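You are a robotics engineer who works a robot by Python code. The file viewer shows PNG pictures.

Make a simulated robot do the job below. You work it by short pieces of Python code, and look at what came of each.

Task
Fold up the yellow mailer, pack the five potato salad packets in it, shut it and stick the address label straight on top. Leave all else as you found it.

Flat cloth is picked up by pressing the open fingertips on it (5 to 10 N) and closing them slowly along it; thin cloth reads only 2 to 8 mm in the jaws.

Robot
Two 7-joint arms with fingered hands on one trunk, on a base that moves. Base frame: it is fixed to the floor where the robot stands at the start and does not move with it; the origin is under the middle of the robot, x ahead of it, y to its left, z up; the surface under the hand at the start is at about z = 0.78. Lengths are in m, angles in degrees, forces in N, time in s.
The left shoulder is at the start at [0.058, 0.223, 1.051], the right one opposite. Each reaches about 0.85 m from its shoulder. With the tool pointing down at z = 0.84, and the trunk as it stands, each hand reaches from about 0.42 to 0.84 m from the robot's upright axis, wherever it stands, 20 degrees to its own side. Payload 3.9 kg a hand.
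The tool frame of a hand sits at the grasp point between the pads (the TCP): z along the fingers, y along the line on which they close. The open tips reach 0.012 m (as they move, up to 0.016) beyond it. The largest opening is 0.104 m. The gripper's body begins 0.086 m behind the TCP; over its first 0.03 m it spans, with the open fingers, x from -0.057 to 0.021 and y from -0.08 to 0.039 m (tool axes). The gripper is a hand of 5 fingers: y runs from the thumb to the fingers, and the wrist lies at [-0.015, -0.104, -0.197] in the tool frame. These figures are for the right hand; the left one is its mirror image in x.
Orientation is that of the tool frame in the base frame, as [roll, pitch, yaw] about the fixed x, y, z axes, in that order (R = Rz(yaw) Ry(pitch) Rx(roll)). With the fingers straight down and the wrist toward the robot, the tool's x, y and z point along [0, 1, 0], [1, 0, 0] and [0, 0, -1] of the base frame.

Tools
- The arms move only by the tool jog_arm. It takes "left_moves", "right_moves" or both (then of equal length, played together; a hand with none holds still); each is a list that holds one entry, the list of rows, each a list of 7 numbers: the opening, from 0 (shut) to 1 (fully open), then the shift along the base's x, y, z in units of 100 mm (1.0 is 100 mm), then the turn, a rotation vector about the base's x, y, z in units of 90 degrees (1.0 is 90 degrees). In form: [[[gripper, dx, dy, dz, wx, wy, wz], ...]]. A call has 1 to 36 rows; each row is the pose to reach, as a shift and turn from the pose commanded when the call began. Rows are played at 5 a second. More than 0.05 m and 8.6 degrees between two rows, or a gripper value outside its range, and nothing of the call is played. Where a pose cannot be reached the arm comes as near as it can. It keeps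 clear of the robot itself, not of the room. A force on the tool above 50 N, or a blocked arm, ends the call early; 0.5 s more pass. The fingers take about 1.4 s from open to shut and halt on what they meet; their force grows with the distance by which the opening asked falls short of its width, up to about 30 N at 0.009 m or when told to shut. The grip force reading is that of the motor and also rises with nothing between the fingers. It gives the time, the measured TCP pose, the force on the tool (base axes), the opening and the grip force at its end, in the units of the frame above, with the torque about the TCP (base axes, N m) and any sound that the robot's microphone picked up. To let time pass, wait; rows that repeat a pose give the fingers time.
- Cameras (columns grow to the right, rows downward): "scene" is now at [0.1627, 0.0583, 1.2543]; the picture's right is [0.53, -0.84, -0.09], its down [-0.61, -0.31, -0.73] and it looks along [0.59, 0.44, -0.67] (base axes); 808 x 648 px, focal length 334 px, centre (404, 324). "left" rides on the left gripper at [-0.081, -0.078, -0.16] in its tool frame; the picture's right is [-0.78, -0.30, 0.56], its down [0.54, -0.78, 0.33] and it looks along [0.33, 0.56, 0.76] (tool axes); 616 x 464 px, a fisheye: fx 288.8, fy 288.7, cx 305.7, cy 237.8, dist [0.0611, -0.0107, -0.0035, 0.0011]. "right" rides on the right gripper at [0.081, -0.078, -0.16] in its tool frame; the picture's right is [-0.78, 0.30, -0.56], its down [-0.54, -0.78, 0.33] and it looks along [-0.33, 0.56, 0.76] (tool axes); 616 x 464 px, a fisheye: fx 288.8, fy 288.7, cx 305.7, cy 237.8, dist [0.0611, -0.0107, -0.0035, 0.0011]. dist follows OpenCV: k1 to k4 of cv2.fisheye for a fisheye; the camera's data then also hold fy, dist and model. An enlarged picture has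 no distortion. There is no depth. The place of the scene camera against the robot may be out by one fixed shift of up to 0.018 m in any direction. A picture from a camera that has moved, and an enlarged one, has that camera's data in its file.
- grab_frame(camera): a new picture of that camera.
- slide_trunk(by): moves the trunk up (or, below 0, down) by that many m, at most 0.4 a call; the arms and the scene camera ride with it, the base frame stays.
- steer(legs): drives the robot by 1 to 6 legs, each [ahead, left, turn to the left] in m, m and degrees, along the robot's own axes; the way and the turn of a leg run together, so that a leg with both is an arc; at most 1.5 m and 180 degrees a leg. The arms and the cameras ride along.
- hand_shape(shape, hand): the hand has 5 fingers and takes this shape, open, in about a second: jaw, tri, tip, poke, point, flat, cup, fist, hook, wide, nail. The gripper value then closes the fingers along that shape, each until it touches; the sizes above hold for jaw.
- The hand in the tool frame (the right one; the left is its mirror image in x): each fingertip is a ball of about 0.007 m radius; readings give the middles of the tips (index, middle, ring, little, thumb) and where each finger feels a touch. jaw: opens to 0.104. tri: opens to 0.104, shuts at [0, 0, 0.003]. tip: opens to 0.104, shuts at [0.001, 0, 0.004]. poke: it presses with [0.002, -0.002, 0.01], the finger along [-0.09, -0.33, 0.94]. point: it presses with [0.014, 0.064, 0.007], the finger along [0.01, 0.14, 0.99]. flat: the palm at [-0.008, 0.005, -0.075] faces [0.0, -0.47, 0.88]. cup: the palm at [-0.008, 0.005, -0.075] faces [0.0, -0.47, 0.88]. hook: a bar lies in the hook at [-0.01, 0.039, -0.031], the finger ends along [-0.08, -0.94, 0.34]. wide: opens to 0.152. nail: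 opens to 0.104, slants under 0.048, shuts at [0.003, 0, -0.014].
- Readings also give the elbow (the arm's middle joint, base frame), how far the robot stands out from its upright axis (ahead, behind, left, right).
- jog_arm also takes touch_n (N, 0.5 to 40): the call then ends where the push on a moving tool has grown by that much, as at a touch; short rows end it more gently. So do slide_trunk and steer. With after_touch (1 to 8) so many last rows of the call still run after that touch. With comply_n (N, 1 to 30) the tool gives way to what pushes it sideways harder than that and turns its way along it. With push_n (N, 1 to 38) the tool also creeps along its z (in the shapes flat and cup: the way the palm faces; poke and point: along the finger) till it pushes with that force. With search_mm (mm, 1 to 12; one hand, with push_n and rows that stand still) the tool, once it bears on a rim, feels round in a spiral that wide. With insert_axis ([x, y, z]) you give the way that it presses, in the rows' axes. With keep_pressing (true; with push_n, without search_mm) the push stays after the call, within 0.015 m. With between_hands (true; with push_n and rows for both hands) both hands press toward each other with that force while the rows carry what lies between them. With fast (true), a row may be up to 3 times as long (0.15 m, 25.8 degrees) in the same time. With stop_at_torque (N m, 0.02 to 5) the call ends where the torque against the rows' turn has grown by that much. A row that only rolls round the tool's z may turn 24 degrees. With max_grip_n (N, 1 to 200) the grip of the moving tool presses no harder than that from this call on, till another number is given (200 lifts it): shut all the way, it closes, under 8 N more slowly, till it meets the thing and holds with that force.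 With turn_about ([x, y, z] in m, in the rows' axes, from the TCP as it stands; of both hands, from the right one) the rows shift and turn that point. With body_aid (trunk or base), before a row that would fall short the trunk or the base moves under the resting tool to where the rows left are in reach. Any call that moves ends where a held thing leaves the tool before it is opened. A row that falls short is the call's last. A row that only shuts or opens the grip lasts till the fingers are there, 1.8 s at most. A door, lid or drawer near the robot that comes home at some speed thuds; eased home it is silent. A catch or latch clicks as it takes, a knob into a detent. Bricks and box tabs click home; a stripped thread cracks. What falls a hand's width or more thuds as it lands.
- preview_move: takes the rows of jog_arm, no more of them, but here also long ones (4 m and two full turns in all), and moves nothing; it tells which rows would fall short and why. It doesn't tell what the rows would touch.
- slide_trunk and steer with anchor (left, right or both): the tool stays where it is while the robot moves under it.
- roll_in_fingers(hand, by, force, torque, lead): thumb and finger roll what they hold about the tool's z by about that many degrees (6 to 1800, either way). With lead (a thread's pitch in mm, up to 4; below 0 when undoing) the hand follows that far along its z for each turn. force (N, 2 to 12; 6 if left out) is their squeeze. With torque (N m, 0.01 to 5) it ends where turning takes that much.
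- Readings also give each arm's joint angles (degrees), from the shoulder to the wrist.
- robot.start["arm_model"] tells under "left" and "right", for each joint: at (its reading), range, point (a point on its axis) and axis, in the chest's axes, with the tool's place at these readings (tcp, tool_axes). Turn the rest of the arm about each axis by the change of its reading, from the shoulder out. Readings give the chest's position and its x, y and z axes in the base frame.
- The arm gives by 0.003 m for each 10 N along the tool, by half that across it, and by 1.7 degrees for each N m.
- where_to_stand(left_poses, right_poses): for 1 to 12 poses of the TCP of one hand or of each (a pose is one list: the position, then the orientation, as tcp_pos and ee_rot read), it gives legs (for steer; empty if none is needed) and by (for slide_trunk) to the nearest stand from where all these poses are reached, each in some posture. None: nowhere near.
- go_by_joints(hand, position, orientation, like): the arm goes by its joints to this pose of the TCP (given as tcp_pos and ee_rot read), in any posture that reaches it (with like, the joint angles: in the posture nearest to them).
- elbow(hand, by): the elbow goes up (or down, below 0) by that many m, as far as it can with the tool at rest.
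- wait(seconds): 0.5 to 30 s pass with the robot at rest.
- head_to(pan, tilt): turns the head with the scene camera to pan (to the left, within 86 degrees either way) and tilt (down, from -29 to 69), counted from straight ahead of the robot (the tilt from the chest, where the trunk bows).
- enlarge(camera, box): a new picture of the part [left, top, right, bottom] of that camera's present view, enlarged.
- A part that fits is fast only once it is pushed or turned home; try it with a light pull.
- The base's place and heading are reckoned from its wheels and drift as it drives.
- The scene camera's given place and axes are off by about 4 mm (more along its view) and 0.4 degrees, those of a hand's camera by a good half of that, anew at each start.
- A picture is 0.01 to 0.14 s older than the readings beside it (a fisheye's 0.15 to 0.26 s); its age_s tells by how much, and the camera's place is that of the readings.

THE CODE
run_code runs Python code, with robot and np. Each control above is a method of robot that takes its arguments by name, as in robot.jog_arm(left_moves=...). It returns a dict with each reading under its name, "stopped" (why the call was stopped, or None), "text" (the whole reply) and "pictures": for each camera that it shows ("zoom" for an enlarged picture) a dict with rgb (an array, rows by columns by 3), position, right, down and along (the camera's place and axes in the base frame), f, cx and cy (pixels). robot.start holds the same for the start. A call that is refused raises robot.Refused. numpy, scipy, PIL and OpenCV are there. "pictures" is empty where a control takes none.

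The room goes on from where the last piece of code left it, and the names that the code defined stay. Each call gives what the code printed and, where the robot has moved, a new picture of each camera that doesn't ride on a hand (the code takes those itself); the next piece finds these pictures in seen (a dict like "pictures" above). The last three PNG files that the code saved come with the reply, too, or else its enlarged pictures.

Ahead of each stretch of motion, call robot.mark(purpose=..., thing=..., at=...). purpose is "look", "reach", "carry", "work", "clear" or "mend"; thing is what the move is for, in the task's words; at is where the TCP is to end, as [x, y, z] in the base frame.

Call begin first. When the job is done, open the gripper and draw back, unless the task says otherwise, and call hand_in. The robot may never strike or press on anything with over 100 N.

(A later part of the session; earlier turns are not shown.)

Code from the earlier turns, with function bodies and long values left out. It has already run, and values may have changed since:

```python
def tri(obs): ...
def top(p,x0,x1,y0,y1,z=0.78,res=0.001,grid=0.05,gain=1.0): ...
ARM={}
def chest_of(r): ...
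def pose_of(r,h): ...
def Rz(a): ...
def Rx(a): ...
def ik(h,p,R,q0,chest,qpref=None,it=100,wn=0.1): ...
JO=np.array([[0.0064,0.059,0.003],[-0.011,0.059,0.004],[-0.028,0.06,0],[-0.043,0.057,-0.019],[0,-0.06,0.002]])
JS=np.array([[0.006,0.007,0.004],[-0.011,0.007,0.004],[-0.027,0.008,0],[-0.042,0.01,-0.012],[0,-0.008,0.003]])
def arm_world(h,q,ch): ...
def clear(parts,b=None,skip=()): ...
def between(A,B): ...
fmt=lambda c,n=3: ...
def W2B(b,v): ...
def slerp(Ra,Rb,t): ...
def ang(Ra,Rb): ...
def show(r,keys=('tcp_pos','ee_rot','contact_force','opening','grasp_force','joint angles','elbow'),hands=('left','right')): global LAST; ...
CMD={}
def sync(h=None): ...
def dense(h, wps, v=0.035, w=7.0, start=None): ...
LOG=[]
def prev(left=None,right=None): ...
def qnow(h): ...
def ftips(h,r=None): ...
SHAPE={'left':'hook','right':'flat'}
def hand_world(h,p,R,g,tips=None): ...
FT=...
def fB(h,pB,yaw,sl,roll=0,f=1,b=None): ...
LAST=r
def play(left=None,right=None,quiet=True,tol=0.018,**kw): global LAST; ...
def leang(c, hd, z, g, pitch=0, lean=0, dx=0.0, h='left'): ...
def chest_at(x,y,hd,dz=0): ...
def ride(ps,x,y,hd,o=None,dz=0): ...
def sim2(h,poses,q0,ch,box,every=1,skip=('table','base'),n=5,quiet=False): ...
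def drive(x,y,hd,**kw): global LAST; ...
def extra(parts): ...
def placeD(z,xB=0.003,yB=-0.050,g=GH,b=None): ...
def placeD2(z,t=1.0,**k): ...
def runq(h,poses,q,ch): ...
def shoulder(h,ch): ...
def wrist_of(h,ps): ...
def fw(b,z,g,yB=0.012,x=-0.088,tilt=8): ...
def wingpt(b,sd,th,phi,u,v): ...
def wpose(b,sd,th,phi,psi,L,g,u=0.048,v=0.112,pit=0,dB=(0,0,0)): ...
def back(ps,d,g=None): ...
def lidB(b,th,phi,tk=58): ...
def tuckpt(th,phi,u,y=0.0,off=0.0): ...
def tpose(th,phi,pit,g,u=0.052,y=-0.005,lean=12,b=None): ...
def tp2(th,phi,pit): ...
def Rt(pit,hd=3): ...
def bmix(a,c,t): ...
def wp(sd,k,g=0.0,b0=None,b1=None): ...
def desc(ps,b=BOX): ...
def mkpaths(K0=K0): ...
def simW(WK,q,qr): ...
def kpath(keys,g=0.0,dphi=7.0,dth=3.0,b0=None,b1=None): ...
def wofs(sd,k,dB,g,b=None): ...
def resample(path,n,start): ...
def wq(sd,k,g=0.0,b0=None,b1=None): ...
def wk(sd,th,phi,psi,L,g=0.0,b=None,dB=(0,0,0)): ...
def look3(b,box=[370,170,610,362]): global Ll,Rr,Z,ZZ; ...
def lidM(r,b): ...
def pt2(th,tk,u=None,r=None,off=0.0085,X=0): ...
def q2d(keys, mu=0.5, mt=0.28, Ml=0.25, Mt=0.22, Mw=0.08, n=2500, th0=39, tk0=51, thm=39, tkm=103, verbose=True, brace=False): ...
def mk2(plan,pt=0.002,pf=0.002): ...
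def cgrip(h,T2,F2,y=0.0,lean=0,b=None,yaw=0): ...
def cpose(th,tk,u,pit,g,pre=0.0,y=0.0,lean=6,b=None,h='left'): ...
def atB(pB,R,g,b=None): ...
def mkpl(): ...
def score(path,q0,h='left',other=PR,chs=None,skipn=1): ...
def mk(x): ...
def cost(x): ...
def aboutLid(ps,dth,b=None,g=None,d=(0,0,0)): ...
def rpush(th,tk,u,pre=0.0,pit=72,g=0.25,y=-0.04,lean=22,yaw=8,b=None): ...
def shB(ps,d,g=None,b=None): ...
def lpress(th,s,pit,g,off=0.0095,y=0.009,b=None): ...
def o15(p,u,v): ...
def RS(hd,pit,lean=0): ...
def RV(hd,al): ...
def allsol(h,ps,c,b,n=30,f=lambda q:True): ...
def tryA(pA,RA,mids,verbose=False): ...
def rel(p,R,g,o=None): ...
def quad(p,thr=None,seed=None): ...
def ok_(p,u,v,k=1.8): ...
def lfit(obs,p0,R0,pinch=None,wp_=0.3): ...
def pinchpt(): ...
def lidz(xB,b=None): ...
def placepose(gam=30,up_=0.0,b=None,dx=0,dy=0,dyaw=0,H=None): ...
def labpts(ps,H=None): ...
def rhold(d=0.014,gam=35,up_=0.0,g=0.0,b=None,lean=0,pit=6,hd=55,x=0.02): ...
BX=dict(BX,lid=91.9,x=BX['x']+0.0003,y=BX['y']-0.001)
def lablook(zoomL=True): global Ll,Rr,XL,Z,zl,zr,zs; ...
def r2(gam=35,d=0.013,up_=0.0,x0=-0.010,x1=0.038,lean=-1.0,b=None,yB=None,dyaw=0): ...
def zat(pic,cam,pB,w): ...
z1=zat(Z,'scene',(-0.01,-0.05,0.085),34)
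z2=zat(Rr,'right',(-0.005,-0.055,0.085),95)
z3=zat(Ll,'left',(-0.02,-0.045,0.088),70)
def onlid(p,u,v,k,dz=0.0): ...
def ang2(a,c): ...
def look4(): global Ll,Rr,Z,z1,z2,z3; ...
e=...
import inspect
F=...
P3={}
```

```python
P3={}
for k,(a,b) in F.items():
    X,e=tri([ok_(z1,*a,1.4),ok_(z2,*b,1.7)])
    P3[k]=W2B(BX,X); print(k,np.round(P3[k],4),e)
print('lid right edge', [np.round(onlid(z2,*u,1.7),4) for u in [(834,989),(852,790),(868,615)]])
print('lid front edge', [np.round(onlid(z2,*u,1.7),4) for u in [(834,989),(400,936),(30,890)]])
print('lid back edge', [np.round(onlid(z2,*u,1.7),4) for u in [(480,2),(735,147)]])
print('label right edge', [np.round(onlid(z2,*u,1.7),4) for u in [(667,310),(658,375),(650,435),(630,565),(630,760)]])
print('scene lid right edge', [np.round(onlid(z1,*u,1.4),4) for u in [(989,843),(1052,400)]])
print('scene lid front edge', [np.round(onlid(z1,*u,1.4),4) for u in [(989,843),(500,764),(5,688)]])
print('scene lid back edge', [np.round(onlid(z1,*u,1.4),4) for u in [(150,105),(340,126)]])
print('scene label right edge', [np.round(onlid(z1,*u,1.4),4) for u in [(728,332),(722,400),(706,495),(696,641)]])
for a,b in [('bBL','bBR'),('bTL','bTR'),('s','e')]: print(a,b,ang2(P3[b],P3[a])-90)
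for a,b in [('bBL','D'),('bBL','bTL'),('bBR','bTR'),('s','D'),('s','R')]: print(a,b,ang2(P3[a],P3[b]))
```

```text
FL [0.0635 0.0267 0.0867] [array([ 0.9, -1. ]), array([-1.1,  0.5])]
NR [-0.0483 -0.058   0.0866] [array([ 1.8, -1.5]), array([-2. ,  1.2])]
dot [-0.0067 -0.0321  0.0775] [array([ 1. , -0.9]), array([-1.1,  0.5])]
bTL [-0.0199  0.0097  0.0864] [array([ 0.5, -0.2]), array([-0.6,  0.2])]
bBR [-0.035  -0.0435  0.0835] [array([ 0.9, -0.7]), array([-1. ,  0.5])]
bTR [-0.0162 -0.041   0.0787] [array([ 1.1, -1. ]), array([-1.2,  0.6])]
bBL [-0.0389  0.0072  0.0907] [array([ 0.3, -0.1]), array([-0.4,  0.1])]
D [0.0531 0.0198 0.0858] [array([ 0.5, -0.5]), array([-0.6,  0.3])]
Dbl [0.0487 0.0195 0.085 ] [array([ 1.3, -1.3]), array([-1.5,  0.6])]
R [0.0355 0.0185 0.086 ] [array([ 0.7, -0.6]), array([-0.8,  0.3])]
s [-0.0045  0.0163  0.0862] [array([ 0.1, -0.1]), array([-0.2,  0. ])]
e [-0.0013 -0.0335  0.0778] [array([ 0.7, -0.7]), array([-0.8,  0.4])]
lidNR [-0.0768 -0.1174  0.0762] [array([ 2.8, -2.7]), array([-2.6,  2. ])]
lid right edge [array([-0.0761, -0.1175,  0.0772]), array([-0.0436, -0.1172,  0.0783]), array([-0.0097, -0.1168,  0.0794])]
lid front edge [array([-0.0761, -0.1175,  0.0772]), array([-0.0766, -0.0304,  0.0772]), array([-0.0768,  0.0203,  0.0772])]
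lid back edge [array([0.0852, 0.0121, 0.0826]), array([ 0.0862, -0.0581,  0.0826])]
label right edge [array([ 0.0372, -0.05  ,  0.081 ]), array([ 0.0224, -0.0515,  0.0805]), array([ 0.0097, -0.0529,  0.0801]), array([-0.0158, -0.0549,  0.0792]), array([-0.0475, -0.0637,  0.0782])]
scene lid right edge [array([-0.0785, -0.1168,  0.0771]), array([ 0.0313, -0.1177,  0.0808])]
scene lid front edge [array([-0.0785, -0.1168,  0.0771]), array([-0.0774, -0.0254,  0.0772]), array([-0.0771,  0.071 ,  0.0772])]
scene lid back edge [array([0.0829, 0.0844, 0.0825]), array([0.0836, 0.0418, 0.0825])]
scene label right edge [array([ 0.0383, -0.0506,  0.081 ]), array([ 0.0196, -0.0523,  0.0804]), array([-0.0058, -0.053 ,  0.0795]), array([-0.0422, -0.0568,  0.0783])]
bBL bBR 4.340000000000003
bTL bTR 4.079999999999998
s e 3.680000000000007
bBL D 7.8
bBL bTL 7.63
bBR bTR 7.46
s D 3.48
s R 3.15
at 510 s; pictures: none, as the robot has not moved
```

```python
for h in ('right','left'):
    T_=np.array([W2B(BX,t) for t in ftips(h)]); print(h); print(np.round(T_,4), np.round([t[2]-lidz(t[0]) for t in T_],4))
print(CMD['right'][0], pose_of(LAST,'right')[0], CMD['right'][2], ang(CMD['right'][1],pose_of(LAST,'right')[1]))
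print(LAST['text'])
print(FT, JS, JO)
for l in LOG[-4:]: print(l[:900]); print('--')
```

```text
right
[[ 0.0398 -0.0475  0.0908]
 [ 0.0382 -0.0639  0.0896]
 [ 0.0361 -0.0805  0.095 ]
 [ 0.0353 -0.095   0.1073]
 [-0.0056 -0.0466  0.0898]] [0.0097 0.0086 0.0141 0.0263 0.0103]
left
[[-0.0619  0.0275  0.1245]
 [-0.0471  0.0281  0.1322]
 [-0.0323  0.0317  0.1405]
 [-0.0213  0.041   0.154 ]
 [-0.0477  0.041   0.1064]] [0.0469 0.054  0.0619 0.075  0.0283]
[0.5626 0.4419 0.8733] [0.5622 0.4442 0.8763] 0.2940409508148162 0.44377726407956564
time: 509.6
left_tcp_pos: [0.4716, 0.5102, 0.9022]
left_ee_rot: [118.3, -23.2, 15.4]
left_contact_force: [0.1, 0.3, -0.2]
left_moment: [-0.01, -0.01, 0.02]
left_opening: 0.0107
left_grasp_force: 0.0
left_shape: jaw
left_fingertips: [[-0.0062, 0.0122, 0.0048], [0.0104, 0.013, 0.0037], [0.0273, 0.0129, -0.0003], [0.0428, 0.0156, -0.0123], [-0.0003, -0.0138, 0.0034]]
left_joint angles: [74.0, 59.9, -110.8, 70.5, 20.7, 81.0, 25.9]
left_elbow: [0.1849, 0.7314, 1.0979]
right_tcp_pos: [0.5622, 0.4442, 0.8763]
right_ee_rot: [177.1, 0.3, 97.6]
right_contact_force: [-1.4, 1.1, 10.1]
right_moment: [0.03, 0.28, -0.05]
right_opening: 0.0302
right_grasp_force: 0.1
right_shape: jaw
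right_fingertips: [[0.0056, 0.022, 0.0036], [-0.0108, 0.0225, 0.0049], [-0.0276, 0.023, -0.0004], [-0.0421, 0.0247, -0.0125], [0.0004, -0.0231, 0.0023]]
right_touch: [-, -, -, -, [0.0041, -0.0271, 0.0123]]
right_joint angles: [81.0, -12.6, -91.5, 62.3, 40.0, -75.9, 79.6]
right_elbow: [0.3847, 0.1192, 1.0981]
left joints allow a turn about the tool's z of: [220.0, -110.0]
right joints allow a turn about the tool's z of: [20.0, -100.0]
trunk travel left (down, up): [-0.278, 0.113]
robot x, y, heading: [0.0456, 0.2179, 5.3]
stands out: [0.6, 0.38, 0.569, 0.285]
chest position: [0.0242, 0.2195, 1.1631]
chest axes: [[0.9946, 0.0923, -0.0484], [-0.0925, 0.9957, -0.0026], [0.048, 0.007, 0.9988]]
head pan, tilt: [22.0, 48.0]
[[ 0.011   0.0943 -0.0206]
 [-0.0106  0.1033 -0.0158]
 [-0.0316  0.0959 -0.0219]
 [-0.0528  0.0711 -0.0304]
 [ 0.048   0.0524 -0.046 ]] [[ 0.006  0.007  0.004]
 [-0.011  0.007  0.004]
 [-0.027  0.008  0.   ]
 [-0.042  0.01  -0.012]
 [ 0.    -0.008  0.003]] [[ 0.0064  0.059   0.003 ]
 [-0.011   0.059   0.004 ]
 [-0.028   0.06    0.    ]
 [-0.043   0.057  -0.019 ]
 [ 0.     -0.06    0.002 ]]
time: 502.5
left_tcp_pos: [0.4967, 0.4693, 0.9058]
left_ee_rot: [118.4, -23.1, 15.1]
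left_contact_force: [-0.6, -0.2, -0.3]
left_moment: [0.0, 0.0, -0.01]
left_opening: 0.0002
left_grasp_force: 15.8
left_shape: jaw
left_fingertips: [[-0.0052, 0.0071, 0.0041], [0.0114, 0.0061, 0.0037], [0.0267, 0.0037, -0.0002], [0.0433, 0.0034, -0.0123], [0.0002, -0.0041, 0.0015]]
left_touch: [[-0.0054, 0.002, 0.0041], [0.0098, 0.0001, 0.0035], [0.0248, -0.0009, -0.001], -, [0.001, 0.0014, 0.0031]]
left_joint angles: [75.9, 56.0, -111.2, 72.7, 22.6, 75.4, 25.5]
left_elbow: [0.2085, 0.7193, 1.0932]
right_tcp_pos: [0.5756, 0.4185, 0.9291]
right_ee_rot: [171.2, -0.2, 140.2]
right_contact_force: [-0.3, -0.3, -0.2]
right_moment: [0.02, 0.02, 0.01]
right_opening: 0.0
right_grasp_force: 18.3
right_shape: jaw
right_fingertips: [[0.0048, 0.0057, 0.0044], [-0.0111, 0.0024, 0.0026], [-0.0278, 0.0041, 0.0003], [-0.0
--
time: 505.5
left_tcp_pos: [0.495, 0.4669, 0.8973]
left_ee_rot: [118.4, -23.1, 15.1]
left_contact_force: [0.6, -0.2, 0.6]
left_moment: [0.02, 0.01, -0.01]
left_opening: 0.0002
left_grasp_force: 15.4
left_shape: jaw
left_fingertips: [[-0.0049, 0.0066, 0.0043], [0.0114, 0.0061, 0.0037], [0.0267, 0.0037, -0.0002], [0.0433, 0.0034, -0.0123], [0.0002, -0.0041, 0.0015]]
left_touch: [[-0.005, 0.0018, 0.0019], [0.0108, 0.0002, 0.0036], [0.0253, -0.0013, -0.0011], -, [0.001, 0.0006, 0.003]]
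left_joint angles: [74.2, 54.7, -111.0, 71.1, 22.9, 75.9, 24.4]
left_elbow: [0.2116, 0.7159, 1.0912]
right_tcp_pos: [0.5637, 0.4417, 0.888]
right_ee_rot: [177.3, -6.3, 97.9]
right_contact_force: [-0.4, -0.1, -0.2]
right_moment: [-0.02, 0.01, 0.02]
right_opening: 0.0291
right_grasp_force: 0.2
right_shape: jaw
right_fingertips: [[0.0056, 0.022, 0.0036], [-0.0108, 0.0225, 0.0049], [-0.0276, 0.023, -0.0004], [-0.04
--
time: 506.8
left_tcp_pos: [0.4956, 0.4653, 0.8994]
left_ee_rot: [118.3, -23.2, 15.4]
left_contact_force: [0.1, 0.1, -0.3]
left_moment: [0.01, 0.0, 0.02]
left_opening: 0.0117
left_grasp_force: 0.0
left_shape: jaw
left_fingertips: [[-0.0056, 0.0139, 0.0039], [0.0104, 0.013, 0.0037], [0.0266, 0.0122, 0.0002], [0.0428, 0.0156, -0.0123], [0.0005, -0.015, 0.0033]]
left_touch: [-, -, -, -, [0.0025, -0.0101, 0.0063]]
left_joint angles: [74.6, 55.0, -110.9, 71.8, 22.8, 75.4, 24.7]
left_elbow: [0.2121, 0.7183, 1.0914]
right_tcp_pos: [0.5649, 0.4423, 0.8772]
right_ee_rot: [177.4, -6.2, 98.0]
right_contact_force: [0.8, -0.1, -0.2]
right_moment: [-0.03, 0.02, -0.02]
right_opening: 0.0301
right_grasp_force: 0.0
right_shape: jaw
right_fingertips: [[0.0056, 0.022, 0.0036], [-0.0108, 0.0225, 0.0049], [-0.0276, 0.023, -0.0004], [-0.0421, 0.0247, -0.0125], [0.0004, -0.0231, 0.0023]]
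right_joint angles: [82
--
time: 509.6
left_tcp_pos: [0.4716, 0.5102, 0.9022]
left_ee_rot: [118.3, -23.2, 15.4]
left_contact_force: [0.1, 0.3, -0.2]
left_moment: [-0.01, -0.01, 0.02]
left_opening: 0.0107
left_grasp_force: 0.0
left_shape: jaw
left_fingertips: [[-0.0062, 0.0122, 0.0048], [0.0104, 0.013, 0.0037], [0.0273, 0.0129, -0.0003], [0.0428, 0.0156, -0.0123], [-0.0003, -0.0138, 0.0034]]
left_joint angles: [74.0, 59.9, -110.8, 70.5, 20.7, 81.0, 25.9]
left_elbow: [0.1849, 0.7314, 1.0979]
right_tcp_pos: [0.5622, 0.4442, 0.8763]
right_ee_rot: [177.1, 0.3, 97.6]
right_contact_force: [-1.4, 1.1, 10.1]
right_moment: [0.03, 0.28, -0.05]
right_opening: 0.0302
right_grasp_force: 0.1
right_shape: jaw
right_fingertips: [[0.0056, 0.022, 0.0036], [-0.0108, 0.0225, 0.0049], [-0.0276, 0.023, -0.0004], [-0.0421, 0.0247, -0.0125], [0.0004, -0.0231, 0.0023]]
right_touch: [-, -, -, -, [0.0041, -0.0271, 0.0123]]
right_joint angles
--
at 510 s; pictures: none, as the robot has not moved
```

```python
ch=chest_of(LAST); print(np.round(np.degrees(ARM['right']['rng'])).tolist())
SHAPE['right']='flat'
def patpose(x,y,th,up_=0.0,sl=5,roll=0):
    return fB('right',np.array([x,y,lidz(x)+0.0075+up_]),th,sl-1.9,roll,1,BX)
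for th in (4,12,20,28):
  for sl in (5,20):
    print('th',th,'sl',sl)
    ps=[patpose(x,-0.0175+0.065*x,th,0,sl) for x in (0.01,0.056,0.01,-0.04)]
    path=dense('right',[(CMD['right'][0]+[-0.03,0,0.05],None,1.0)]+ps)
    q=qnow('right'); 
    q,E,m,err=runq('right',path,q,ch); print('   m %.0f err %.1f'%(m,err*1000),np.round(np.degrees(q)).astype(int),np.round(E[-1],2), 'tcp',np.round(ps[-1][0],3))
    allsol('right',ps[-1],ch,BX,n=12)
SHAPE['right']='jaw'
```

```text
[[-66.0, 170.0], [-23.0, 147.0], [-147.0, 147.0], [2.0, 144.0], [-164.0, 164.0], [-115.0, 115.0], [-172.0, 172.0]]
th 4 sl 5
   m 11 err 0.0 [  71  -10 -113   94    6  -90  108] [0.37 0.1  1.04] tcp [0.414 0.439 0.811]
     [ 21 -10 -68  94 -37 -74  57] m13 [0.19 0.08 0.86] fore/table:150 upper/table:159 fore/F:180
     [  2 -21 -51  94 -50 -58  38] m2 [0.08 0.13 0.86] fore/table:157 fore/F:180 fore/lid:192
     [ 45  -5 -89  94 -19 -86  79] m18 [0.3  0.07 0.92] fore/table:109 upper/table:109 fore/F:180
     [  82  -16 -123   94 -163   87  -59] m1 [0.38 0.13 1.09] fore/table:157 fore/F:179 fore/FR:182
th 4 sl 20
   m 11 err 0.0 [  75   -9 -103   96   25  -88   99] [0.38 0.09 1.06] tcp [0.402 0.435 0.836]
     [ 14 -22 -53  96 -33 -82  33] m1 [0.14 0.14 0.87] fore/table:180 fore/F:188 fore/lid:199
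     [  66   -7  -96   96 -163   91  -90] m1 [0.36 0.09 1.02] fore/table:176 upper/table:176 fore/F:183
     [  71   -8 -100   96   21  -89   95] m15 [0.37 0.09 1.04] fore/F:186 fore/FR:186 fore/oR:191
th 12 sl 5
   m 11 err 0.0 [  72   -4 -113  100    2  -82  104] [0.38 0.07 1.04] tcp [0.417 0.428 0.811]
     [ 15  -8 -60 100 -32 -64  43] m15 [0.16 0.07 0.85] fore/table:147 fore/F:175 fore/FR:180
     [ -1 -19 -46 100 -38 -52  22] m4 [0.07 0.12 0.86] fore/table:150 fore/F:175 fore/FR:180
     [  73   -4 -114  100    3  -82  105] m19 [0.38 0.07 1.04] fore/table:150 fore/F:173 fore/FR:173
     [  91  -16 -131  100 -163   78  -52] m1 [0.38 0.13 1.14] fore/table:150 fore/F:175 fore/FR:178
th 12 sl 20
   m 11 err 0.0 [  76   -3 -103  101   23  -81   93] [0.39 0.06 1.06] tcp [0.406 0.422 0.836]
     [ 10 -22 -47 101 -28 -78  19] m1 [0.12 0.14 0.87] fore/table:180 fore/F:184 fore/FR:190
     [ 26 -11 -60 101 -15 -85  39] m12 [0.21 0.09 0.87] fore/table:140 upper/table:140 fore/F:184
     [ 61  -1 -90 101  13 -86  77] m22 [0.36 0.05 0.99] fore/table:150 upper/table:150 fore/F:181
     [  66   -1  -95  101 -163   85  -97] m1 [0.37 0.05 1.01] fore/table:174 upper/table:174 fore/F:182
     [  83   -5 -109  101 -152   78  -80] m12 [0.4  0.08 1.1 ] fore/F:184 fore/FR:188 fore/oR:192
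th 20 sl 5
   m 11 err 0.0 [  71    3 -111  103   -2  -73   98] [0.38 0.03 1.03] tcp [0.422 0.416 0.811]
     [  3 -14 -44 103 -23 -52  13] m9 [0.09 0.09 0.85] fore/table:141 fore/F:165 fore/FR:165
     [ 22   1 -63 103 -20 -62  42] m24 [0.2  0.02 0.86] fore/table:132 upper/table:146 fore/F:165
     [  76    1 -116  103    1  -73  105] m24 [0.39 0.04 1.06] fore/table:141 fore/F:165 fore/FR:165
th 20 sl 20
   m 11 err 0.0 [  76    3 -102  104   23  -73   86] [0.39 0.03 1.06] tcp [0.412 0.409 0.836]
     [  8 -22 -41 104 -20 -76   5] m1 [0.11 0.14 0.87] fore/table:176 fore/F:176 fore/FR:178
     [ 27  -6 -58 104  -6 -82  32] m17 [0.22 0.06 0.87] fore/table:131 upper/table:131 fore/F:176
     [ 53   4 -81 104  10 -81  61] m27 [0.34 0.02 0.95] fore/table:121 upper/table:121 fore/F:176
     [  63    4  -91  104 -163   78 -107] m1 [0.37 0.02 1.  ] fore/table:162 upper/table:162 fore/F:176
     [  79    2 -105  104 -156   72  -91] m8 [0.4  0.04 1.08] fore/F:176 fore/FR:178 fore/oR:182
th 28 sl 5
   m 11 err 0.0 [  70    9 -109  105   -4  -61   92] [ 0.38 -0.01  1.03] tcp [0.429 0.406 0.811]
     [  6  -9 -42 105  -8 -52   3] m14 [0.11 0.07 0.84] fore/table:130 fore/F:152 fore/FR:152
     [ -2 -20 -32 105  -6 -50 -16] m3 [0.06 0.12 0.86] fore/table:131 fore/F:152 fore/FR:152
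     [ 24   5 -61 105  -9 -56  33] m28 [ 0.21 -0.    0.86] fore/table:121 upper/table:137 fore/F:152
     [  81    4 -121  105   -2  -62  107] m26 [0.4  0.02 1.09] fore/table:131 fore/F:152 fore/FR:152
th 28 sl 20
   m 11 err 0.0 [  76    8 -102  106   24  -65   77] [0.4  0.   1.06] tcp [0.42  0.398 0.836]
     [  8 -22 -35 106 -11 -76  -8] m1 [0.11 0.14 0.87] fore/F:166 fore/FR:167 fore/table:167
     [ 37   3 -64 106   8 -77  35] m26 [0.28 0.02 0.9 ] fore/table:105 upper/table:105 fore/F:166
     [  54    8  -80  106 -163   73 -126] m1 [ 0.34 -0.01  0.96] fore/table:128 upper/table:128 fore/F:166
     [ 58   9 -84 106  18 -72  58] m32 [ 0.35 -0.01  0.98] fore/table:140 upper/table:140 fore/F:166
     [  74    8 -100  106 -157   65 -105] m7 [ 0.39 -0.    1.05] fore/F:166 fore/FR:167 fore/oR:171
at 510 s; pictures: none, as the robot has not moved
```

```python
SHAPE['right']='flat'
for sl in (4,8,15):
    ps=[patpose(x,-0.0175+0.065*x,4,0,sl) for x in (0.056,0.01,-0.04)]
    for p_ in ps:
        q,e=ik('right',p_[0],p_[1],np.radians([71,-10,-113,94,6,-90,108]),ch)
        parts={**hand_world('right',*p_),**arm_world('right',q,ch)}
        print(sl,np.round(np.degrees(q)).astype(int),fmt(clear(parts,BX),7))
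RW=[{**hand_world('right',*p_)} for p_ in [patpose(x,-0.0175,4,u,6) for x in (0.056,-0.04) for u in (0,0.05)]]
pL,RL,gL=CMD['left']
print('left R',np.round(RL,2))
for d in [(-0.02,0.06,0.08),(-0.03,0.08,0.06),(0.0,0.08,0.08),(-0.0,0.10,0.10),(0.02,0.11,0.08)]:
  for yw in (0,20,35):
    R_=Rz(yw)@RL; path=dense('left',[(pL+d,R_,0.6)])
    q,E,m,err=runq('left',path,qnow('left'),ch)
    parts={**hand_world('left',*path[-1]),**arm_world('left',q,ch)}
    print(d,yw,'m%.0f e%.0f'%(m,err*1000),np.round(E[-1],2),'maxy %.3f'%E[:,1].max(),fmt(clear(parts,BX),3),'| R %.0f'%(1000*min(between(parts,A)[0] for A in RW)))
SHAPE['right']='jaw'
```

```text
4 [  73  -12 -110   76    8  -73  104] lit/lid:-1 mid/lid:-0 idx/lid:0 thumb/lid:2 thumb/F:2 ring/lid:2 thumb/tuck:3
4 [  72  -11 -112   85    6  -81  106] lit/lid:-1 mid/lid:-1 idx/lid:-0 thumb/F:1 ring/lid:1 thumb/lid:2 thumb/tuck:3
4 [  71  -10 -114   94    4  -90  109] lit/lid:-2 mid/lid:-2 idx/lid:-1 lit/tuck:-1 lit/F:-1 ring/lid:0 idx/F:2
8 [  75  -12 -108   77   13  -73  100] mid/lid:-0 idx/lid:1 lit/lid:2 ring/lid:3 thumb/lid:9 thumb/F:12 thumb/tuck:12
8 [  74  -10 -109   87   11  -81  103] mid/lid:-1 idx/lid:0 lit/lid:1 ring/lid:2 thumb/F:7 thumb/lid:8 thumb/tuck:8
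8 [  72  -10 -111   95    9  -89  106] mid/lid:-2 idx/lid:-1 lit/lid:0 ring/lid:1 lit/tuck:1 lit/F:2 idx/tuck:5
15 [  77  -11 -104   77   23  -73   94] mid/lid:-0 idx/lid:2 ring/lid:4 lit/lid:6 thumb/lid:17 mid/B:21 thumb/tuck:28
15 [  75  -10 -105   87   20  -80   98] mid/lid:-1 idx/lid:1 ring/lid:3 lit/lid:5 thumb/lid:16 thumb/tuck:18 thumb/F:19
15 [  73   -9 -106   97   18  -88  102] mid/lid:-2 idx/lid:1 ring/lid:2 lit/lid:4 lit/tuck:6 lit/F:8 idx/tuck:9
left R [[ 0.89 -0.21  0.42]
 [ 0.25 -0.55 -0.8 ]
 [ 0.39  0.81 -0.44]]
(-0.02, 0.06, 0.08) 0 m29 e0 [0.14 0.76 1.13] maxy 0.755 wrist/wall:6 fore/wall:10 upper/wall:11 | R 69
(-0.02, 0.06, 0.08) 20 m37 e0 [0.07 0.77 1.14] maxy 0.770 fore/wall:-9 upper/wall:-9 wrist/wall:30 | R 71
(-0.02, 0.06, 0.08) 35 m37 e0 [0.04 0.77 1.15] maxy 0.771 fore/wall:-13 upper/wall:-13 wrist/wall:63 | R 71
(-0.03, 0.08, 0.06) 0 m25 e0 [0.14 0.75 1.13] maxy 0.754 wrist/wall:-15 fore/wall:-11 upper/wall:12 | R 76
(-0.03, 0.08, 0.06) 20 m37 e0 [0.07 0.77 1.14] maxy 0.769 fore/wall:-9 upper/wall:-9 wrist/wall:9 | R 71
(-0.03, 0.08, 0.06) 35 m37 e0 [0.03 0.77 1.15] maxy 0.771 fore/wall:-13 upper/wall:-13 wrist/wall:43 | R 70
(0.0, 0.08, 0.08) 0 m24 e0 [0.16 0.75 1.13] maxy 0.747 wrist/wall:-13 fore/wall:-9 upper/wall:21 | R 81
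(0.0, 0.08, 0.08) 20 m37 e0 [0.09 0.77 1.14] maxy 0.767 fore/wall:-5 upper/wall:-5 wrist/wall:11 | R 80
(0.0, 0.08, 0.08) 35 m37 e0 [0.05 0.77 1.14] maxy 0.771 fore/wall:-12 upper/wall:-12 wrist/wall:45 | R 79
(-0.0, 0.1, 0.1) 0 m21 e0 [0.16 0.75 1.13] maxy 0.748 wrist/wall:-33 fore/wall:-29 upper/wall:19 | R 105
(-0.0, 0.1, 0.1) 20 m36 e0 [0.08 0.77 1.14] maxy 0.768 wrist/wall:-9 fore/wall:-7 upper/wall:-7 | R 107
(-0.0, 0.1, 0.1) 35 m37 e0 [0.04 0.77 1.15] maxy 0.771 fore/wall:-13 upper/wall:-13 wrist/wall:25 | R 106
(0.02, 0.11, 0.08) 0 m16 e0 [0.19 0.73 1.12] maxy 0.735 wrist/wall:-41 fore/wall:-37 upper/wall:38 | R 98
(0.02, 0.11, 0.08) 20 m36 e0 [0.11 0.76 1.13] maxy 0.763 wrist/wall:-17 fore/wall:-14 upper/wall:1 | R 94
(0.02, 0.11, 0.08) 35 m37 e0 [0.07 0.77 1.14] maxy 0.770 fore/wall:-10 upper/wall:-10 wrist/wall:16 | R 93
at 510 s; pictures: none, as the robot has not moved
```

```python
res=[]
for dx in (0,0.03,0.06,0.09):
 for dy in (0.03,0.05,0.07):
  for dz in (0.08,0.12,0.15):
   for yw in (0,10,20):
    for rr in (0,15):
     R_=Rz(yw)@Rx(rr)@RL; path=dense('left',[(pL+[dx,dy,dz],R_,0.6)])
     q,E,m,err=runq('left',path,qnow('left'),ch)
     parts={**hand_world('left',*path[-1]),**arm_world('left',q,ch)}
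     o=clear(parts,BX); w=min(a[0] for a in o if a[2]=='wall'); bx=min(a[0] for a in o if a[2] not in ('wall','table','card'))
     res.append((w,bx,m,(dx,dy,dz),yw,rr,np.round(E[-1],2),E[:,1].max(),parts))
res.sort(key=lambda t:-min(t[0],0.035)-0.2*min(t[1],0.09)-0.05*t[3][1])
for t in res[:14]: print('wall %.0f box %.0f m%.0f'%(t[0]*1000,t[1]*1000,t[2]),t[3:7],'%.3f'%t[7],'R %.0f'%(1000*min(between(t[8],A)[0] for A in RW)))
print('now',fmt(clear({**hand_world('left',*CMD['left']),**arm_world('left',qnow('left'),ch)},BX),8))
```

```text
wall 42 box 117 m31 ((0.06, 0.03, 0.12), 0, 0, array([0.2 , 0.73, 1.14])) 0.732 R 60
wall 36 box 124 m35 ((0.06, 0.03, 0.12), 0, 15, array([0.19, 0.73, 1.17])) 0.738 R 69
wall 38 box 147 m33 ((0.06, 0.03, 0.15), 0, 0, array([0.2 , 0.73, 1.15])) 0.736 R 85
wall 44 box 117 m28 ((0.09, 0.03, 0.12), 0, 0, array([0.23, 0.71, 1.13])) 0.729 R 72
wall 53 box 123 m35 ((0.09, 0.03, 0.12), 0, 15, array([0.22, 0.72, 1.16])) 0.732 R 82
wall 38 box 117 m36 ((0.09, 0.03, 0.12), 10, 0, array([0.2 , 0.73, 1.14])) 0.734 R 73
wall 44 box 147 m29 ((0.09, 0.03, 0.15), 0, 0, array([0.23, 0.71, 1.15])) 0.731 R 96
wall 53 box 153 m35 ((0.09, 0.03, 0.15), 0, 15, array([0.22, 0.72, 1.18])) 0.734 R 105
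wall 38 box 83 m34 ((0.09, 0.05, 0.08), 10, 15, array([0.2 , 0.73, 1.15])) 0.735 R 64
wall 33 box 123 m32 ((0.09, 0.05, 0.12), 0, 15, array([0.23, 0.71, 1.16])) 0.732 R 93
wall 33 box 153 m32 ((0.09, 0.05, 0.15), 0, 15, array([0.22, 0.72, 1.17])) 0.734 R 113
wall 41 box 84 m34 ((0.06, 0.03, 0.08), 0, 15, array([0.2 , 0.73, 1.15])) 0.734 R 43
wall 33 box 117 m35 ((0.09, 0.05, 0.12), 10, 0, array([0.2 , 0.73, 1.14])) 0.734 R 83
wall 33 box 147 m35 ((0.09, 0.05, 0.15), 10, 0, array([0.19, 0.74, 1.15])) 0.738 R 104
now thumb/lid:13 thumb/iL:17 thumb/sL:17 thumb/wL:18 thumb/oL:22 thumb/FL:23 thumb/tuck:25 thumb/F:33
at 510 s; pictures: none, as the robot has not moved
```

```python
sync()
pL,RL,gL=CMD['left']; pR,RR0,gR=CMD['right']
Lp=dense('left',[(pL+[0.005,0.008,0.025],None,0.2,1),(pL+[0.08,0.045,0.13],Rx(15)@RL,1.0,5)])
hov=patpose(0.05,-0.015,4,0.0,6)
Rm=slerp(RR0,hov[1],0.8)
Rp=dense('right',[(pR+[0,0,0.006],None,None,1),(pR+[-0.002,0,0.02],None,None,1),(pR+[-0.045,-0.002,0.04],Rm,0.8,4)])
sim2('left',Lp,qnow('left'),ch,BX,quiet=True); sim2('right',Rp,qnow('right'),ch,BX,quiet=True)
print([round(between(hand_world('left',*a),hand_world('right',*b))[0]*1000) for a,b in zip(Lp,Rp)])
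SHAPE['right']='flat'; A=hand_world('right',*Rp[-1]); print(fmt(clear(A,BX),4), between(hand_world('left',*Lp[-1]),A)); SHAPE['right']='jaw'
prev(left=Lp,right=Rp)
```

```text
worst fore/wall:33@1 thumb/lid:35@0 thumb/iL:36@0 thumb/sL:36@0 thumb/oL:38@0 thumb/wL:38@0
   worst thumb/lid:7@0 thumb/tuck:28@5 thumb/F:30@5 lit/iR:33@0 lit/sR:33@0 lit/wR:33@0
[39, 35, 35, 44, 56, 79]
mid/lid:93 mid/B:95 idx/lid:95 lit/lid:97 (np.float64(0.07254999240970822), 'idx', 'thumb')
every row is in reach
at 510 s; pictures: scene
```

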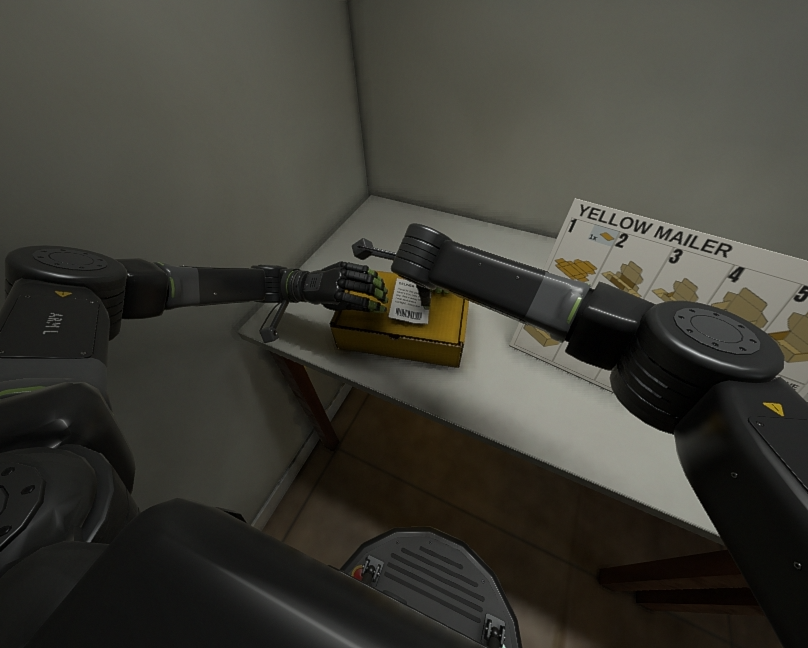

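```python
print(list(hand_world('right',*Rp[0]).keys()))
Lf=dense('left',[(pL+[0.005,0.008,0.025],None,0.2,3),(pL+[0.08,0.045,0.13],Rx(15)@RL,1.0,15)]); Rf=dense('right',[(pR+[0,0,0.006],None,None,3),(pR+[-0.002,0,0.02],None,None,3),(pR+[-0.045,-0.002,0.04],Rm,0.8,12)])
o=[between(hand_world('left',*a),hand_world('right',*b)) for a,b in zip(Lf,Rf)]; print([(round(a[0]*1000),a[1],a[2]) for a in o])
if min(a[0] for a in o)>0.025:
    robot.mark(purpose='clear',thing='address label',at=[float(v) for v in Lp[-1][0]])
    r=play(left=Lp,right=Rp); show(r)
    robot.mark(purpose='reach',thing='address label',at=[float(v) for v in hov[0]])
    LAST=robot.hand_shape(shape='flat',hand='right'); SHAPE['right']='flat'; CMD['right']=(CMD['right'][0],CMD['right'][1],1.0); show(LAST,hands=('right',)); print(LAST['right_fingertips'])
    look4()
```

```text
['idx', 'mid', 'ring', 'lit', 'thumb', 'palm', 'wrist', 'cam']
[(51, 'ring', 'cam'), (44, 'ring', 'cam'), (39, 'ring', 'cam'), (37, 'ring', 'cam'), (36, 'ring', 'cam'), (35, 'ring', 'cam'), (35, 'idx', 'cam'), (33, 'idx', 'cam'), (35, 'idx', 'cam'), (42, 'idx', 'cam'), (43, 'idx', 'palm'), (44, 'idx', 'palm'), (47, 'idx', 'palm'), (50, 'idx', 'palm'), (56, 'idx', 'palm'), (62, 'idx', 'palm'), (70, 'idx', 'palm'), (79, 'idx', 'palm')]
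t 511.5 stopped: None
  left tcp_pos [0.5523, 0.556, 1.0329] ee_rot [134.4, -26.2, 8.9] contact [0.5, -0.8, -0.7] opening 0.0921 grasp_f 0.1 joint a [97.8, 56.9, -112.6, 60.7, 7.1, 80.2, 49.8] elbow [0.212, 0.7218, 1.1705]
  right tcp_pos [0.5191, 0.4422, 0.9138] ee_rot [159.8, -0.2, 107.0] contact [0.5, 0.4, 0.1] opening 0.0842 grasp_f 0.0 joint a [77.4, -4.7, -92.2, 88.7, 17.5, -82.6, 87.1] elbow [0.3896, 0.0763, 1.0763]
  > left joints allow a turn about the tool's z of: [360.0, -280.0]
  > right joints allow a turn about the tool's z of: [50.0, -70.0]
t 512.4 stopped: None
  right tcp_pos [0.5195, 0.4418, 0.9134] ee_rot [160.0, -0.2, 107.0] contact [1.3, -0.5, -0.2] opening 0.0 grasp_f 0.0 joint a [77.5, -4.7, -92.0, 88.7, 17.8, -82.7, 86.9] elbow [0.3925, 0.0744, 1.0783]
[[0.0108, 0.0957, -0.024], [-0.0109, 0.1041, -0.0169], [-0.0322, 0.0913, -0.0169], [-0.0544, 0.0715, -0.0321], [0.046, 0.0528, -0.0455]]
at 513 s; pictures: scene, a.png, b.png, c.png
```

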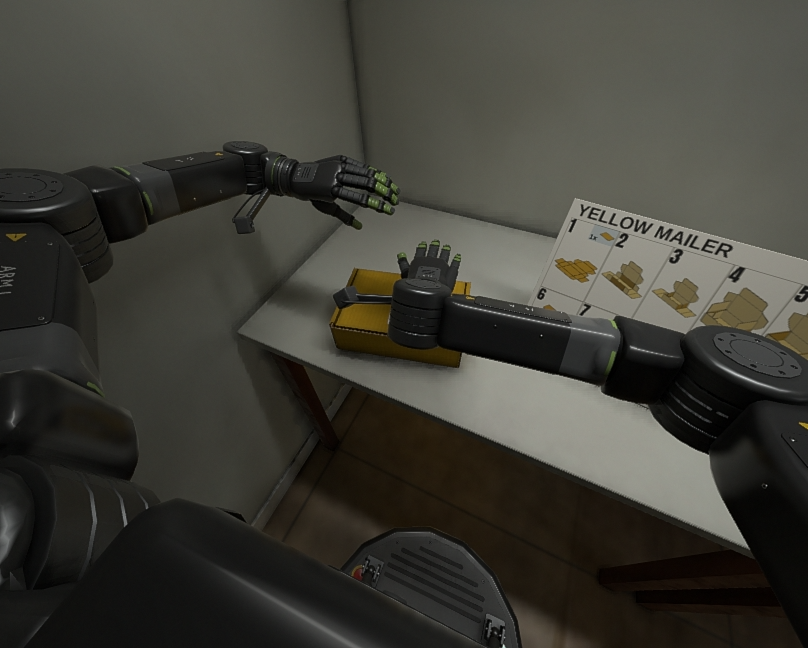

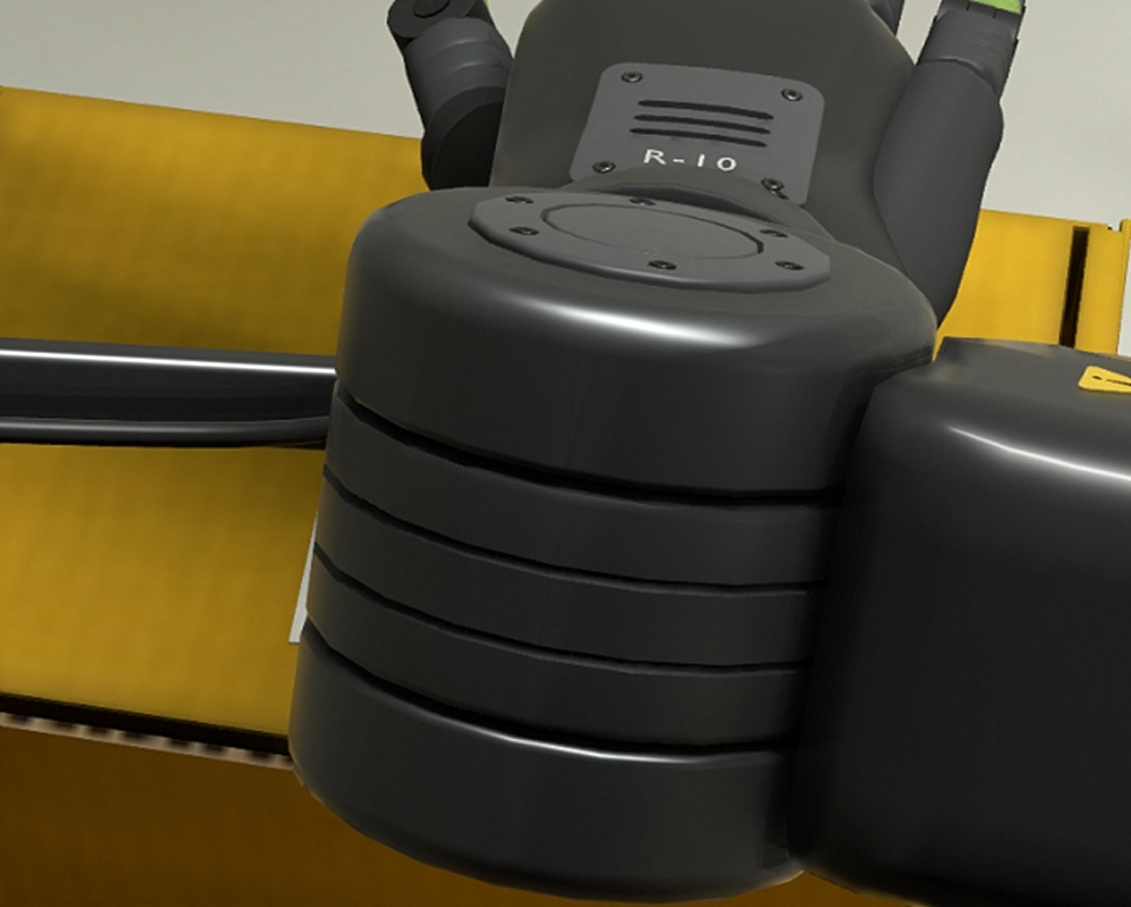

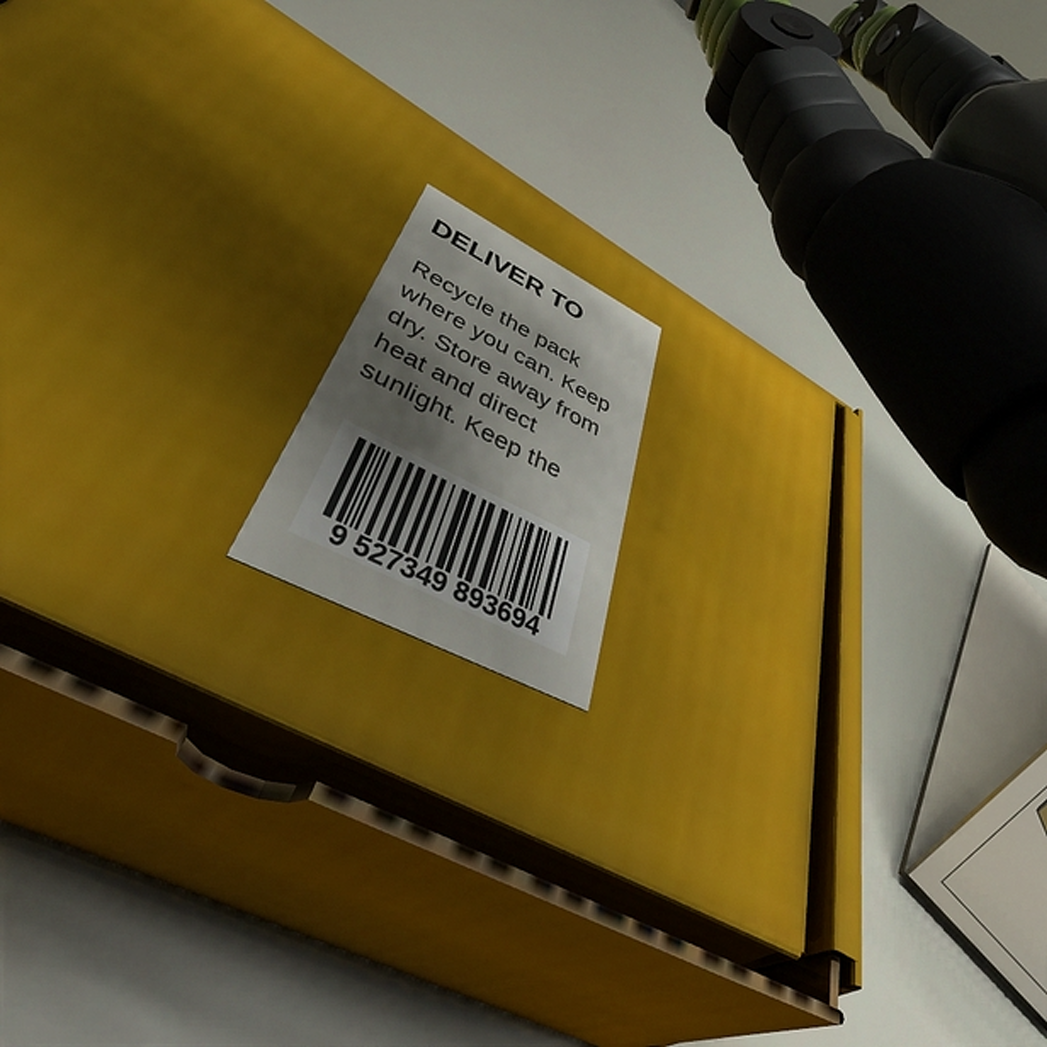

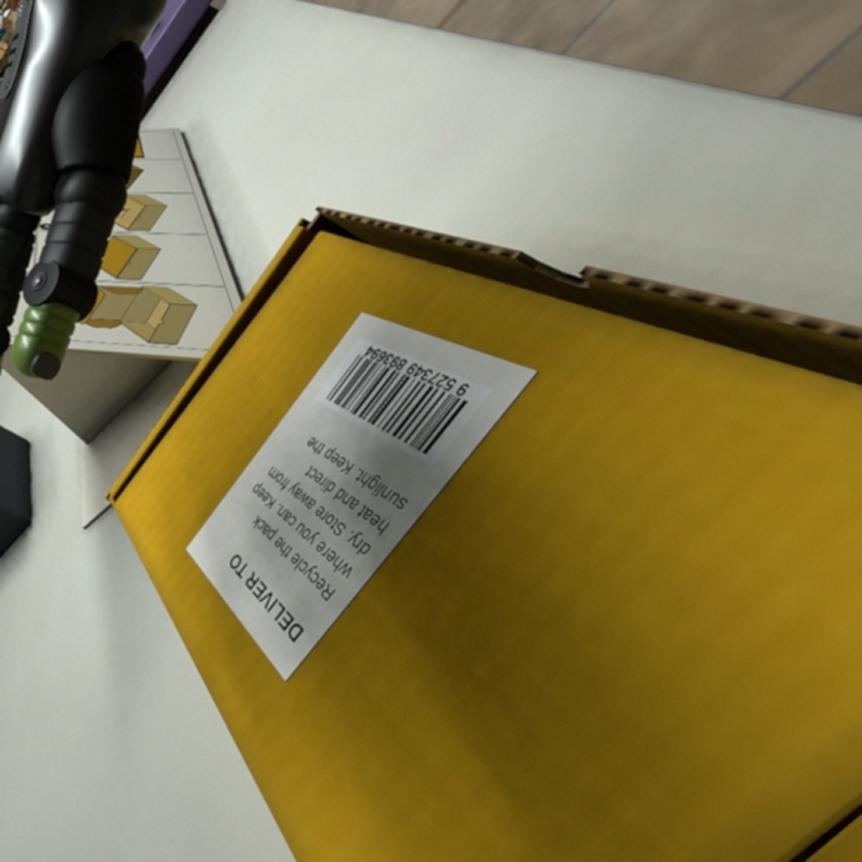

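```python
def labmeas(p,k,c,lid):
    C=np.array([onlid(p,*u,k,0.0005) for u in c]); Ld={n:np.array([onlid(p,*u,k) for u in v]) for n,v in lid.items()}
    print(np.round(C[:,:2],4).tolist(),'centre',np.round(C.mean(0),4))
    print(' left edge',ang2(C[3],C[0]),'right edge',ang2(C[2],C[1]),'far',round(ang2(C[1],C[0])-90,2),'near',round(ang2(C[2],C[3])-90,2),'size',np.round([np.linalg.norm(C[0]-C[3]),np.linalg.norm(C[1]-C[2]),np.linalg.norm(C[0]-C[1]),np.linalg.norm(C[2]-C[3])],4))
    for n,v in Ld.items(): print(' lid',n,np.round(v[:,:2],4).tolist(),round((ang2(v[0],v[-1])+45)%90-45,2))
    return C
C2=labmeas(z2,1.7,[(428,184),(661,327),(587,711),(227,556)],{'right':[(803,957),(836,405)],'front':[(803,957),(2,598)],'back':[(836,403),(268,1)]})
C3=labmeas(z3,1.4,[(286,680),(187,549),(361,313),(537,371)],{'right':[(322,231),(115,500)],'front':[(322,231),(860,381)],'back':[(115,505),(295,860)]})
for a,b in zip([(428,184),(661,327),(587,711),(227,556),(803,957)],[(286,680),(187,549),(361,313),(537,371),(322,231)]):
    X,e=tri([ok_(z2,*a,1.7),ok_(z3,*b,1.4)]); X=W2B(BX,X); print(np.round(X,4),round((X[2]-lidz(X[0]))*1000,1),e)
```

```text
[[0.0594, 0.0286], [0.0652, -0.0477], [-0.0494, -0.0554], [-0.0546, 0.0212]] centre [ 0.0052 -0.0133  0.0804]
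 left edge 3.68 right edge 3.89 far 4.38 near 3.89 size [0.1143 0.1149 0.0764 0.0769]
 lid right [[-0.0747, -0.118], [0.0837, -0.1164]] 0.58
 lid front [[-0.0747, -0.118], [-0.0761, 0.0459]] 0.49
 lid back [[0.0846, -0.1163], [0.0847, 0.088]] -0.04
[[0.0564, 0.0292], [0.061, -0.0458], [-0.0516, -0.0542], [-0.0566, 0.0217]] centre [ 0.0023 -0.0123  0.0803]
 left edge 3.81 right edge 4.26 far 3.54 near 3.76 size [0.1133 0.113  0.0751 0.076 ]
 lid right [[-0.0772, -0.1131], [0.0804, -0.1139]] -0.27
 lid front [[-0.0772, -0.1131], [-0.0781, 0.0776]] 0.27
 lid back [[0.0817, -0.111], [0.0827, 0.0673]] -0.3
[0.0569 0.029  0.083 ] 1.3 [array([-2. ,  1.2]), array([-2.8, -0.5])]
[ 0.0617 -0.0461  0.0835] 1.7 [array([-2.3,  1.7]), array([-2.8, -0.5])]
[-0.0509 -0.0543  0.0793] 1.3 [array([-2.5,  2. ]), array([-2.4,  0.3])]
[-0.0559  0.0217  0.0791] 1.3 [array([-2.8,  1.8]), array([-3. ,  0.6])]
[-0.0763 -0.1164  0.077 ] -0.2 [array([-4. ,  3.8]), array([-3.5,  0.6])]
at 513 s; pictures: none, as the robot has not moved
```

```python
sync('right'); CMD['right']=(CMD['right'][0],CMD['right'][1],1.0)
h1=patpose(0.052,-0.0097,3.8,0.014,7); hm=patpose(0.062,-0.011,3.8,0.045,7)
path=dense('right',[(hm[0],h1[1],1.0),h1],v=0.03)
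sim2('right',path,qnow('right'),chest_of(LAST),BX,quiet=True); print(len(path))
robot.mark(purpose='reach',thing='address label',at=[float(v) for v in h1[0]])
r=play(right=path); show(r,hands=('right',)); print(r['right_fingertips'])
def tipsB(h='right'):
    T_=np.array([W2B(BX,t) for t in ftips(h)]); print(np.round(T_[:,:2],4).tolist(),'over lid mm',np.round([1000*(t[2]-lidz(t[0])) for t in T_],1)); return T_
tipsB(); look4()
```

```text
worst mid/lid:14@4 thumb/F:23@4 thumb/tuck:23@4 mid/B:31@4 lit/wR:58@4 lit/iR:60@4
5
t 514.2 stopped: None
  right tcp_pos [0.4981, 0.4716, 0.8298] ee_rot [157.1, 0.2, 109.2] contact [0.4, 0.3, -0.6] opening 0.0 grasp_f 0.2 joint a [61.2, -9.2, -91.9, 79.7, -0.9, -77.1, 84.8] elbow [0.3475, 0.0976, 0.995]
  > right joints allow a turn about the tool's z of: [30.0, -70.0]
[[0.0108, 0.0957, -0.024], [-0.0108, 0.1062, -0.0208], [-0.0328, 0.0981, -0.0238], [-0.055, 0.0738, -0.0331], [0.0425, 0.0561, -0.0473]]
[[0.0404, 0.0096], [0.0527, -0.0112], [0.0456, -0.0337], [0.0212, -0.0577], [-0.0072, 0.0382]] over lid mm [25.  25.8 25.8 25.8 32.6]
at 514 s; pictures: scene, a.png, b.png, c.png
```

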